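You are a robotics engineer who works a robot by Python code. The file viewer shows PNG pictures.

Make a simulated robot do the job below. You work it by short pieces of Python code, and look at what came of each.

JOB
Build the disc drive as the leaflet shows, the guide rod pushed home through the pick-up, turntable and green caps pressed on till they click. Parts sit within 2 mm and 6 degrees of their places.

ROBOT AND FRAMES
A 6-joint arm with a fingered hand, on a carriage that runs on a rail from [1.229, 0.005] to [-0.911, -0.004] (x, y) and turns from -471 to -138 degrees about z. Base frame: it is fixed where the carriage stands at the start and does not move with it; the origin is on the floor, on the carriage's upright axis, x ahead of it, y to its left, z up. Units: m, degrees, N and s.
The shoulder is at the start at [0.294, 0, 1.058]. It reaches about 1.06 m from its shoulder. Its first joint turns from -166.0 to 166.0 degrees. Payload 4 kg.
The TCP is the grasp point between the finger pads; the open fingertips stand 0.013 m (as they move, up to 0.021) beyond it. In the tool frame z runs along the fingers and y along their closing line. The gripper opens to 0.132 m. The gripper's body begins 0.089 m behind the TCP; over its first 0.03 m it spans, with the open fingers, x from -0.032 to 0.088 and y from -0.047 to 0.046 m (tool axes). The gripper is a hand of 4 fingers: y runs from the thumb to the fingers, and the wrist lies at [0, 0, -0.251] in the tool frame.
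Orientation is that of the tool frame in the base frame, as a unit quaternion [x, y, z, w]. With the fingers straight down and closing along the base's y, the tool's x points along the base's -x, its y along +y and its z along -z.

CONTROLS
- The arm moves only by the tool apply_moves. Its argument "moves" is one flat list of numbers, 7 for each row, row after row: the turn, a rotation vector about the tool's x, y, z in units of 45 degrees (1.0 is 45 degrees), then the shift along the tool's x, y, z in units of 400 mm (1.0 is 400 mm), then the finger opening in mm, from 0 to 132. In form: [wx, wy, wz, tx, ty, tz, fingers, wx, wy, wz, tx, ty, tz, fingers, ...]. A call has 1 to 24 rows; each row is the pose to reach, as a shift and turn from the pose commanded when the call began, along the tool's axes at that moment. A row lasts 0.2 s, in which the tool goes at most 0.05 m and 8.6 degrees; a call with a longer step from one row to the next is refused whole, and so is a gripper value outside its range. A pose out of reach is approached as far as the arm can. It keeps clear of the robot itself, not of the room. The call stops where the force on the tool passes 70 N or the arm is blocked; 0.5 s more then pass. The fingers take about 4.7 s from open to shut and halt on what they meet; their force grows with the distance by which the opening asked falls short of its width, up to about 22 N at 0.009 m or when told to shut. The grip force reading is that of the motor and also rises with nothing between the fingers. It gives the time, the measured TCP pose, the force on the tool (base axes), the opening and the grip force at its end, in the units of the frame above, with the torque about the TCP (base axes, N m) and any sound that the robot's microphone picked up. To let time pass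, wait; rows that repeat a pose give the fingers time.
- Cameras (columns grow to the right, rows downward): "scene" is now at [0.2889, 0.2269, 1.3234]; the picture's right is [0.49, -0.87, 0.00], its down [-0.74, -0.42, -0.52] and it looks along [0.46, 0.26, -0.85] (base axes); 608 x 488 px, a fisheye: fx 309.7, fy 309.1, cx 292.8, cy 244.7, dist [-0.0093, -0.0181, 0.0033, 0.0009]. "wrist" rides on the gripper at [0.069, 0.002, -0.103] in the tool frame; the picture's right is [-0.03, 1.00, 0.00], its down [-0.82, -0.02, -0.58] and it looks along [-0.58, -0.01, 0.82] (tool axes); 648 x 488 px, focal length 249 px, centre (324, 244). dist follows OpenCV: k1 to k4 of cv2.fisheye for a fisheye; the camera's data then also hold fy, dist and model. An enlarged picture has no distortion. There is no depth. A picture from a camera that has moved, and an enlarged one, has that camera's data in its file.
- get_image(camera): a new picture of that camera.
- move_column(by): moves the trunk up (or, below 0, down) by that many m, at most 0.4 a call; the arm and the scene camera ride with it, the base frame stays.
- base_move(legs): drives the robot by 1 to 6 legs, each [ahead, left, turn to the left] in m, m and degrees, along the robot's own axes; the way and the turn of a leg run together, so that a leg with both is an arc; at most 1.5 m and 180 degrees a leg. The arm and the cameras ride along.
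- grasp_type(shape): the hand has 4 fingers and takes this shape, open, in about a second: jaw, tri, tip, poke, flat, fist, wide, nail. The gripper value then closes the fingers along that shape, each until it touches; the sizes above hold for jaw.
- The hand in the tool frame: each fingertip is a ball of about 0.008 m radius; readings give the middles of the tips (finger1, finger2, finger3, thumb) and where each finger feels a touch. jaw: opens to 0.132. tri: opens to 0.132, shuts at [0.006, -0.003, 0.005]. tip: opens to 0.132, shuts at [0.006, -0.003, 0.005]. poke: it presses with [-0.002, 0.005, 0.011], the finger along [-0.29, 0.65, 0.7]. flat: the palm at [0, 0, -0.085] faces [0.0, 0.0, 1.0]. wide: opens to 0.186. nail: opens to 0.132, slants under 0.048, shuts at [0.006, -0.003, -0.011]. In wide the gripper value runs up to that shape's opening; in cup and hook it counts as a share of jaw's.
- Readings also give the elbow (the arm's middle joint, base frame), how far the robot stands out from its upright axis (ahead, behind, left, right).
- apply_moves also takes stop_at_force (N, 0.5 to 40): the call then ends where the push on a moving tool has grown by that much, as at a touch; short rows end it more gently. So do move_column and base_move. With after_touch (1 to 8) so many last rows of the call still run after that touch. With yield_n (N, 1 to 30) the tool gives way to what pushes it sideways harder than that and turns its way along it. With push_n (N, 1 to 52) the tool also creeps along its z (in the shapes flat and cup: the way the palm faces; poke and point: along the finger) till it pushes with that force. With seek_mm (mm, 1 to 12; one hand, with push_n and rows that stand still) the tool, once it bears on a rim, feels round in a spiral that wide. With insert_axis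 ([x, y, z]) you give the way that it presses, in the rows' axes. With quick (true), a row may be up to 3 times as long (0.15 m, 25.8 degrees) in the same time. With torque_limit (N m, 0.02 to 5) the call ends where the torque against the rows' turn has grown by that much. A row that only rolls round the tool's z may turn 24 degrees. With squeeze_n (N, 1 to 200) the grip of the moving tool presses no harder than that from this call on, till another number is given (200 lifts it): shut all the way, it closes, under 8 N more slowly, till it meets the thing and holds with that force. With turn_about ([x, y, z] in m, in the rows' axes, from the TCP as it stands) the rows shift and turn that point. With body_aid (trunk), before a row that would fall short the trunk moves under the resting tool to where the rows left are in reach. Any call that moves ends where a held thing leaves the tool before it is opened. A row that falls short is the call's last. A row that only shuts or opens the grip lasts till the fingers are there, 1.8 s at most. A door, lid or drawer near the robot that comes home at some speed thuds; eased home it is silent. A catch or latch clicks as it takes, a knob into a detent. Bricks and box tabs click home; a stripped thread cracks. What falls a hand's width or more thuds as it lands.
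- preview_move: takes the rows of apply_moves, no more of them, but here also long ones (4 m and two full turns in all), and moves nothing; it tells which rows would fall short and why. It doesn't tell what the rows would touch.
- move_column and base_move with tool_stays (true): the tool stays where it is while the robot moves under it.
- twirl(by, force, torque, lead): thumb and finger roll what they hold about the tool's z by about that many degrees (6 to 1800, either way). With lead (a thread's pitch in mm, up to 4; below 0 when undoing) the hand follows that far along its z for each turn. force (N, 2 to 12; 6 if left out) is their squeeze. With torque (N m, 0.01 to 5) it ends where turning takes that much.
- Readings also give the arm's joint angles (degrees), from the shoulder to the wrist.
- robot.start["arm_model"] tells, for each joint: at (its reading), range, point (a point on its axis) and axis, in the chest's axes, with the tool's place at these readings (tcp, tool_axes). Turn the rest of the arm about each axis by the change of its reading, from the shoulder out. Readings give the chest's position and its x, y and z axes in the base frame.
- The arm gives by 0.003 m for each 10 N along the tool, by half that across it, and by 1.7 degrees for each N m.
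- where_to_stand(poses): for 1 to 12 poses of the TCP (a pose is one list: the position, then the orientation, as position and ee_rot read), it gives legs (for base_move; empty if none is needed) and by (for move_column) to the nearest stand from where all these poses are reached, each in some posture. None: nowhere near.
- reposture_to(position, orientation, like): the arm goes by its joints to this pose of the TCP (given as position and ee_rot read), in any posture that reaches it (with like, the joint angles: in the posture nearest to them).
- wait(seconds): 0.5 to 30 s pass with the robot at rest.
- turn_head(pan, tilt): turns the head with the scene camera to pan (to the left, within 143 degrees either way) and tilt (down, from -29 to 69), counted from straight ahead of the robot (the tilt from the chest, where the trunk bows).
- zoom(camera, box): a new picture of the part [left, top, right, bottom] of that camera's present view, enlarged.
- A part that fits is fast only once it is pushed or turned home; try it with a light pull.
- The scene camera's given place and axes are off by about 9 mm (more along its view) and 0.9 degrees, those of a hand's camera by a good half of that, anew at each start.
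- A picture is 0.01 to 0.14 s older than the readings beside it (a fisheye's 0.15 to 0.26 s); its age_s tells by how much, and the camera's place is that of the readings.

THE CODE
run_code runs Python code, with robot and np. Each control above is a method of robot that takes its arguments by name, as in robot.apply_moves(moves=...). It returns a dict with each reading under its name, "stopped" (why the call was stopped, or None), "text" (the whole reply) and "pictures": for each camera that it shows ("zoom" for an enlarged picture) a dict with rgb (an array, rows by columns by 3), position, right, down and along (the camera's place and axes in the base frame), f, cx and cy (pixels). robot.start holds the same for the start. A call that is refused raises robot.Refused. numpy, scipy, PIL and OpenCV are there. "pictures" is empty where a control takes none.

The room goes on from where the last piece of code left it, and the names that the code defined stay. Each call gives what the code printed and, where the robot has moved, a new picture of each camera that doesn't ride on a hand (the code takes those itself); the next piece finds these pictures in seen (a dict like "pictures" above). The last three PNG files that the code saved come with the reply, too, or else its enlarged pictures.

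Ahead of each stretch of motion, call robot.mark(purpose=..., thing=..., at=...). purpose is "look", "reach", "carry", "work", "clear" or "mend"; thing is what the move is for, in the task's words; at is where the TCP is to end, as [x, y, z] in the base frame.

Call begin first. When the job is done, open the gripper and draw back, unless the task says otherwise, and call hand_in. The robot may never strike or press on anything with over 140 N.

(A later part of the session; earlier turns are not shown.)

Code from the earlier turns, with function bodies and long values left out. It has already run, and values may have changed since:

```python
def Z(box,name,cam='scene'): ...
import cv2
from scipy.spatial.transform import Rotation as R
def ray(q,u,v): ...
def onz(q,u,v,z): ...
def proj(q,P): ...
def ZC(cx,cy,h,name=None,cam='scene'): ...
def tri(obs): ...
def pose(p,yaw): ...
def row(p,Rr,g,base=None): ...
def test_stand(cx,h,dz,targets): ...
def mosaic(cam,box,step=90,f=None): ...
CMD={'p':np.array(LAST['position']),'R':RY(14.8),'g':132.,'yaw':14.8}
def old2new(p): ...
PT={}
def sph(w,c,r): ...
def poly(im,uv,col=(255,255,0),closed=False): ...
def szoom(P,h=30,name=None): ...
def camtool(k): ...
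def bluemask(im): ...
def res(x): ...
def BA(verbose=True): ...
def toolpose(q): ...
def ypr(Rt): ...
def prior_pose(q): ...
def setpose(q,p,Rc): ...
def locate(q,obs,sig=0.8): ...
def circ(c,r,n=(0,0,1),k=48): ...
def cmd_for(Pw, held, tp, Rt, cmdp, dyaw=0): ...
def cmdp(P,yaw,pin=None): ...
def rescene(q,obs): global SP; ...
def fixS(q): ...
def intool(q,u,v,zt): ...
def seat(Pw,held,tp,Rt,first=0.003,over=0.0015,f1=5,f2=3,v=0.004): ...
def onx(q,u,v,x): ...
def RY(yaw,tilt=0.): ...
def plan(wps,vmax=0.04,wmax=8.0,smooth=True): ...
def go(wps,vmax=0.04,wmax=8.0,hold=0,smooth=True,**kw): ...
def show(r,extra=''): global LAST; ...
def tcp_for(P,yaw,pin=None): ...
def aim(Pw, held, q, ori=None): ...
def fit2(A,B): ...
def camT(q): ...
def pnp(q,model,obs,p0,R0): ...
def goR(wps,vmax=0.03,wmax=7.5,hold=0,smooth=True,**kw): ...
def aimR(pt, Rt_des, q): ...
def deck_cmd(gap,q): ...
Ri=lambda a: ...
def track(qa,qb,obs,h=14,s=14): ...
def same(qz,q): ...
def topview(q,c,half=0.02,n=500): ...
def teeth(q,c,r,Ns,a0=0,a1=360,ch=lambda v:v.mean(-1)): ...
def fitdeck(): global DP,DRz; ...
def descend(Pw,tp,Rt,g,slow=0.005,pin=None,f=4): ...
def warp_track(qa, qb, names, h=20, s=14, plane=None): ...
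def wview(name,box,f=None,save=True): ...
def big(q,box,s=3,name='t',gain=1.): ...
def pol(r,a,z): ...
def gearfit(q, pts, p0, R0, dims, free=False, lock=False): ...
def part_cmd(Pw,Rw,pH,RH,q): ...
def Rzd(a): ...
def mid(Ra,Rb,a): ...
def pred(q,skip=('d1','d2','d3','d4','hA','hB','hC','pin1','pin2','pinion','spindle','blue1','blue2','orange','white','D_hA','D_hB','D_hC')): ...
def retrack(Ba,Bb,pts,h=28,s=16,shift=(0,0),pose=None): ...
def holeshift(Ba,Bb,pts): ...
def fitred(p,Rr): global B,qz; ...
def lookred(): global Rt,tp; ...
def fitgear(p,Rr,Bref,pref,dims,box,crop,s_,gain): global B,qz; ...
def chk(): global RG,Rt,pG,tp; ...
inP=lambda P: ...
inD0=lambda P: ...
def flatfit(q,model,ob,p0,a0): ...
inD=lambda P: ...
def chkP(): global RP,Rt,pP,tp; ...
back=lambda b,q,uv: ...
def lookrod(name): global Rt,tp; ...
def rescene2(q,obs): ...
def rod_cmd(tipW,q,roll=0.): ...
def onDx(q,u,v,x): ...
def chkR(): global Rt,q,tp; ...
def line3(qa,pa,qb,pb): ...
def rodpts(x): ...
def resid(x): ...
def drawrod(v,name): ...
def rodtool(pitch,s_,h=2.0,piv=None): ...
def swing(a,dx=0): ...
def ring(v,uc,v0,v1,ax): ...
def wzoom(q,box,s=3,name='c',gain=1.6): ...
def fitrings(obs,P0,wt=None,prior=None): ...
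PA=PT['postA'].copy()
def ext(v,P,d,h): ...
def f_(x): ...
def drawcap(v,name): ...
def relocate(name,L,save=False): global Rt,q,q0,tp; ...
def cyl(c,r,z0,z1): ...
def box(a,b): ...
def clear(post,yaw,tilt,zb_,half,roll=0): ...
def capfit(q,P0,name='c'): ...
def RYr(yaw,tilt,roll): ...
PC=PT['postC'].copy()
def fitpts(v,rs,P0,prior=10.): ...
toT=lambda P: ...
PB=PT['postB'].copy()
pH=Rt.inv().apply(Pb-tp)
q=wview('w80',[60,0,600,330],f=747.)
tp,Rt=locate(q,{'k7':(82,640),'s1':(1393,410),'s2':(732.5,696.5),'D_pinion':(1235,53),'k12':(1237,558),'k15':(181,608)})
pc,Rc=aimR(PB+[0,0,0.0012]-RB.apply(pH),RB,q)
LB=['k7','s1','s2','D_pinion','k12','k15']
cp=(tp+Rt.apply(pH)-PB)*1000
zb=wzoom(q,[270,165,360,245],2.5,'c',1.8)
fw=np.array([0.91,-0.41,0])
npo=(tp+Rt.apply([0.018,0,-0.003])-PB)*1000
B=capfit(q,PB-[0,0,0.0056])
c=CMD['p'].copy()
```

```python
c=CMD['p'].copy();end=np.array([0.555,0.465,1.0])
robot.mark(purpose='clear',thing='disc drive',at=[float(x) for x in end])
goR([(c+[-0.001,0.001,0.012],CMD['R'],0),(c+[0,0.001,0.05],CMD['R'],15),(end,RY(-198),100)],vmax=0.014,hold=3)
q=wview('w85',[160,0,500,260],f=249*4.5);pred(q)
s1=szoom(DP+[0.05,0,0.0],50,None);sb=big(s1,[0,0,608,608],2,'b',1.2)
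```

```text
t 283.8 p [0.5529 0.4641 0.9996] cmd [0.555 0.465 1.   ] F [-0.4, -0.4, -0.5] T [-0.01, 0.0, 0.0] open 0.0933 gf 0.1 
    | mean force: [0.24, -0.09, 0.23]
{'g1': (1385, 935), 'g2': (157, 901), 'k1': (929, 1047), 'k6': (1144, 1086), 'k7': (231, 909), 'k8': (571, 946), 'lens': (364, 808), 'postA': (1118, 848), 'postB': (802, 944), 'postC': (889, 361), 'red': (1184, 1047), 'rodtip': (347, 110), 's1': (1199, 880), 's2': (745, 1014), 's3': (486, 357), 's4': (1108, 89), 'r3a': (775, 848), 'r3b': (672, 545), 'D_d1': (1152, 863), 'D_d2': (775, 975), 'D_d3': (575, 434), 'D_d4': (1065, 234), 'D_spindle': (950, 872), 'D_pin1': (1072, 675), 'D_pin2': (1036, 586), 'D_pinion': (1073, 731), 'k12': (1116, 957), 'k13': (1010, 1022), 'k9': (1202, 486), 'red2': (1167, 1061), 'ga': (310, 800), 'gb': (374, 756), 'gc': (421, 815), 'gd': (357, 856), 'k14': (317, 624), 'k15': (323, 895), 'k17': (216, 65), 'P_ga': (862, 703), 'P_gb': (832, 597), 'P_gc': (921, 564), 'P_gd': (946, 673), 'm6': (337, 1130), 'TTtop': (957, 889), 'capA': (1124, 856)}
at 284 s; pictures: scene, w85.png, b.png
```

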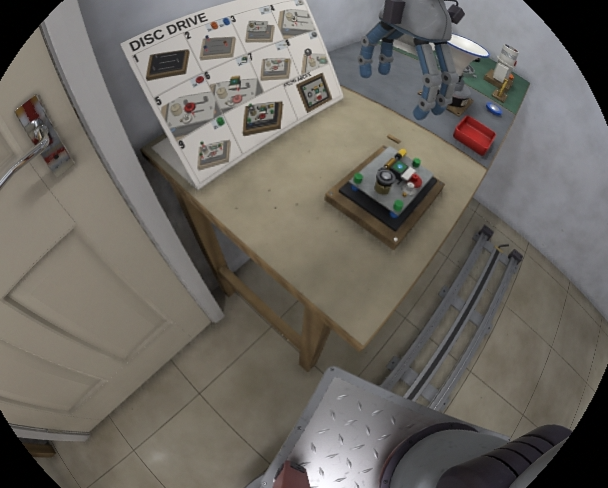

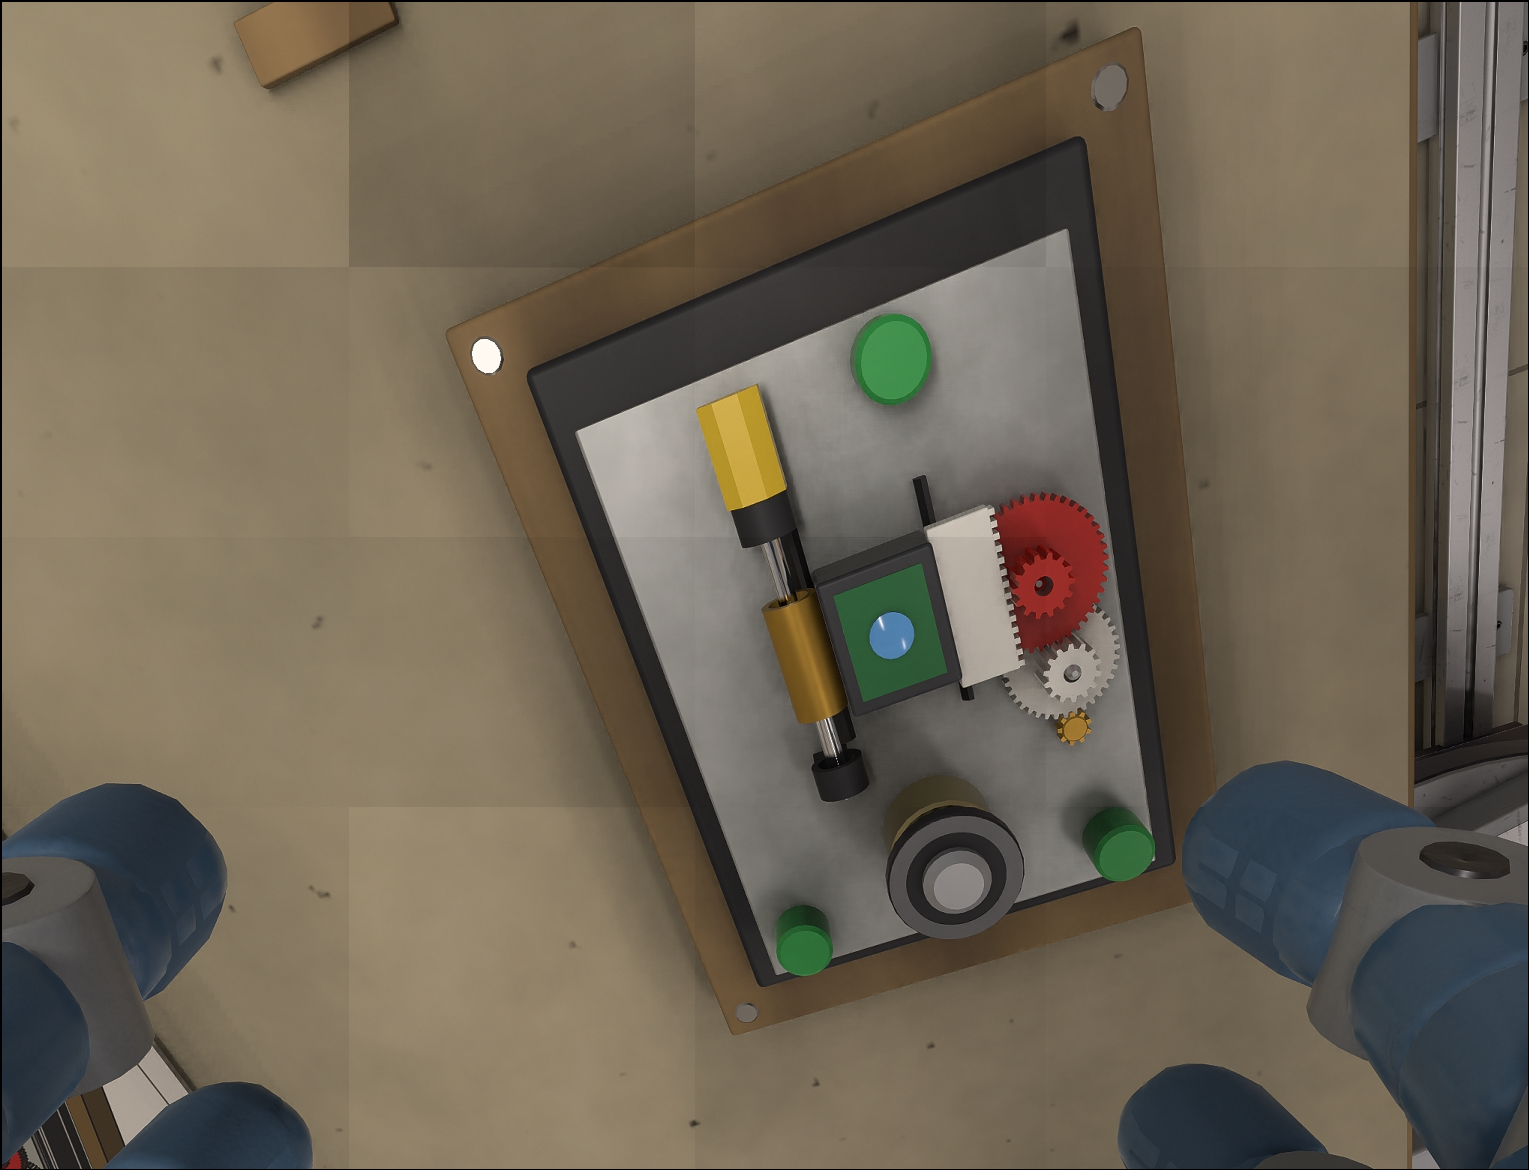

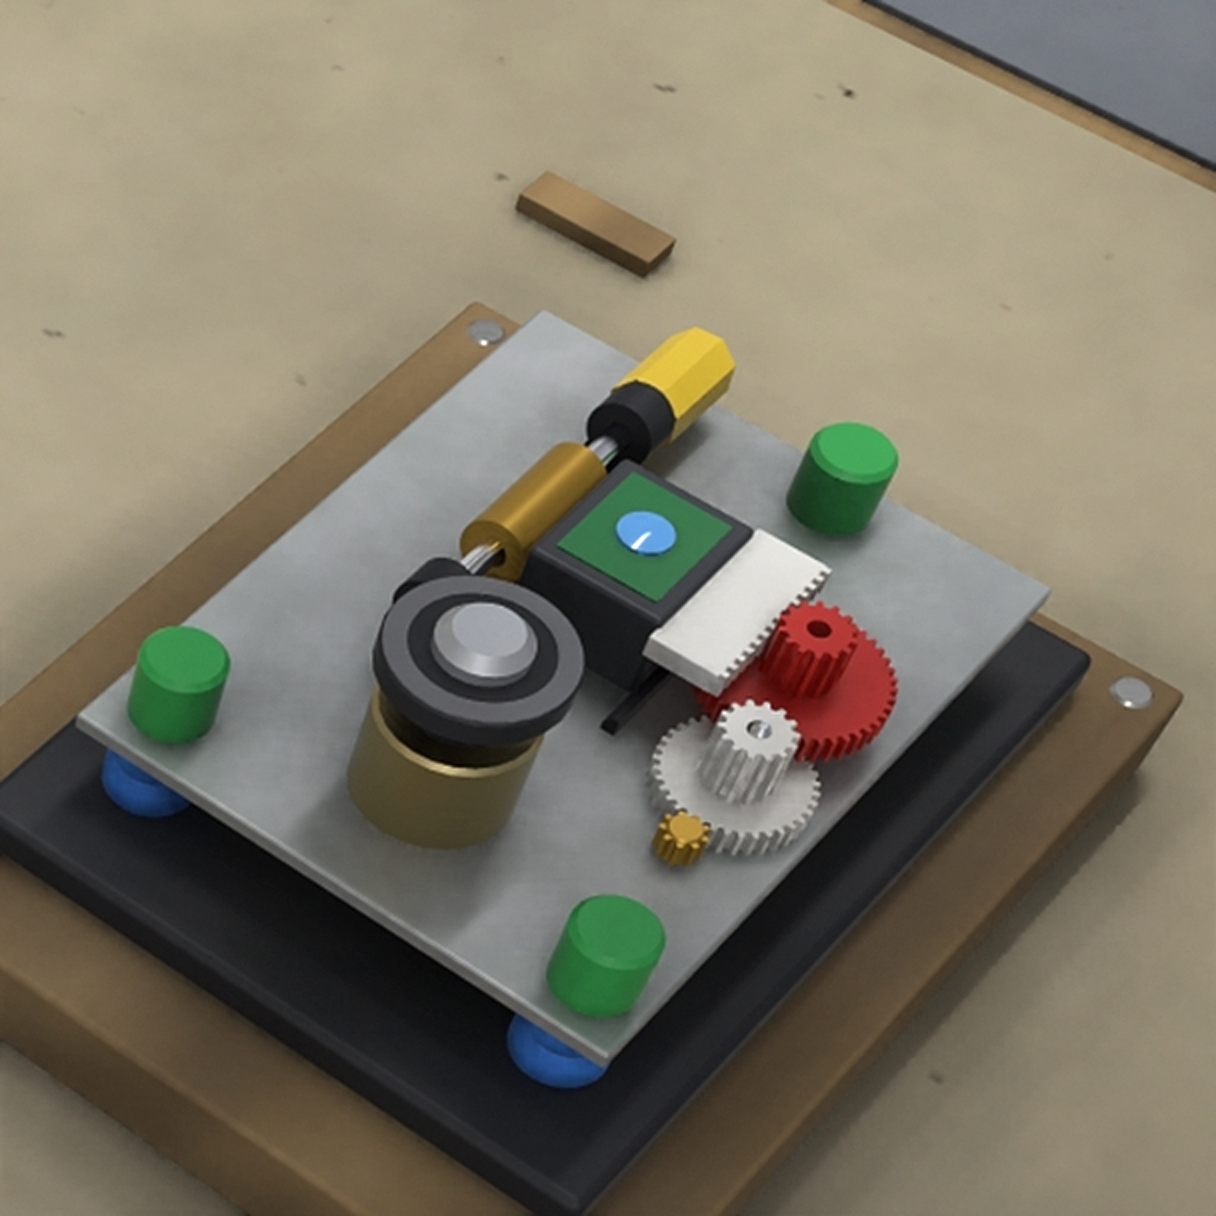

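```python
tp,Rt=locate(q,{'s2':(746.5,1012.5),'s3':(487,356),'s4':(1109.5,87),'k1':(930,1046),'k7':(232,908),'k8':(573,945),'k14':(318,622),'k17':(216,64),'k9':(1204,484)})
print(np.round(proj(sb,PT['s3'])-[485,331],1),np.round(proj(sb,PT['s4'])-[1131,691],1))
M={'capA':((1125,853),(613,931)),'capB':((804,949),(184,657)),'capC':((892,358),(855,449)),'turntable':((959,887),(488,633)),'white':((1073,673),(759,729)),'red':((1044,586),(819,628)),
'ga':((864,702),(558,537)),'gb':((833,597),(632,472)),'gc':((923,563),(731,531)),'gd':((948,671),(656,600)),'d3':((575,432),(545,310)),'d4':((1068,228),(1051,591)),'d2':((776,975),(77,716))}
F={}
for n,(a,b) in M.items():
    F[n],e=tri([(q,*a),(sb,*b)]);print(n,inD(F[n]),e)
print('posts',inD(PA),inD(PB),inD(PC))
print('pick-up centre',inD(np.mean([F[n] for n in ('ga','gb','gc','gd')],0)))
# leaflet top view (pixels of the earlier enlarged picture), deck corners as the reference
Hm=cv2.getPerspectiveTransform(np.float32([[282,513],[745,238],[891,768],[456,1053]]),np.float32([[-9.7,48.6],[119.6,48.6],[119.6,-48.6],[-9.7,-48.6]]))
for n,uv in {'capA':(476,975),'capB':(339,549),'capC':(808,592),'turn':(464,731),'lens':(642,621),'red':(688,788),'white':(627,850),'handle end':(781,421)}.items(): print('leaflet',n,np.round(cv2.perspectiveTransform(np.float32([[uv]]),Hm)[0,0],1))
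print('handle end',inD(onz(q,727,397,DP[2]+0.012)))
```

```text
e [0.02 0.09 0.16] [ 0.04  0.09 -0.04] {'s2': [-0.2, 0.5], 's3': [-0.5, -0.3], 's4': [0.1, -0.2], 'k1': [0.5, -0.6], 'k7': [-0.1, -0.0], 'k8': [-0.8, -0.2], 'k14': [0.3, 1.6], 'k17': [0.8, -0.3], 'k9': [-0.2, 0.1]}
tool [553.8  464.31 999.51] [162.1   -0.22   0.49] minus cmd [-1.2  -0.69 -0.49] minus reading [ 0.9   0.21 -0.09]
[0.9 0.7] [-0.4  0.4]
capA [  0.81 -39.56  11.8 ] [0.4 0.4]
capB [ 1.17 38.39 11.9 ] [0.2 0.2]
capC [112.19 -12.44  12.32] [0.1 0.1]
turntable [15.93 -0.31 33.3 ] [0. 0.]
white [ 46.43 -34.32  14.62] [0.1 0.1]
red [ 66.34 -30.86  18.66] [0.1 0.1]
ga [55.96  8.81 18.17] [0.2 0.2]
gb [77.57  9.07 16.92] [0. 0.]
gc [77.66 -9.34 16.39] [0.2 0.2]
gd [56.06 -9.31 17.08] [0.2 0.2]
d3 [119.94  48.41   0.62] [0.3 0.3]
d4 [120.11 -48.82   0.12] [0.1 0.1]
d2 [-9.81 48.58  0.11] [0. 0.]
posts [  0.69 -39.69   7.71] [ 0.65 38.32  7.65] [111.67 -12.53   7.68]
pick-up centre [66.81 -0.19 17.14]
leaflet capA [  0.9 -38.5]
leaflet capB [ 0.6 38.5]
leaflet capC [110.7 -11.9]
leaflet turn [16.2  0.1]
leaflet lens [67.  -0.1]
leaflet red [ 66.2 -30.7]
leaflet white [ 46.6 -34.2]
leaflet handle end [115.9  17.4]
handle end [116.27  18.02  12.  ]
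at 284 s; pictures: none, as the robot has not moved
```

Request:
hand_in()

```text
Handed in.
```

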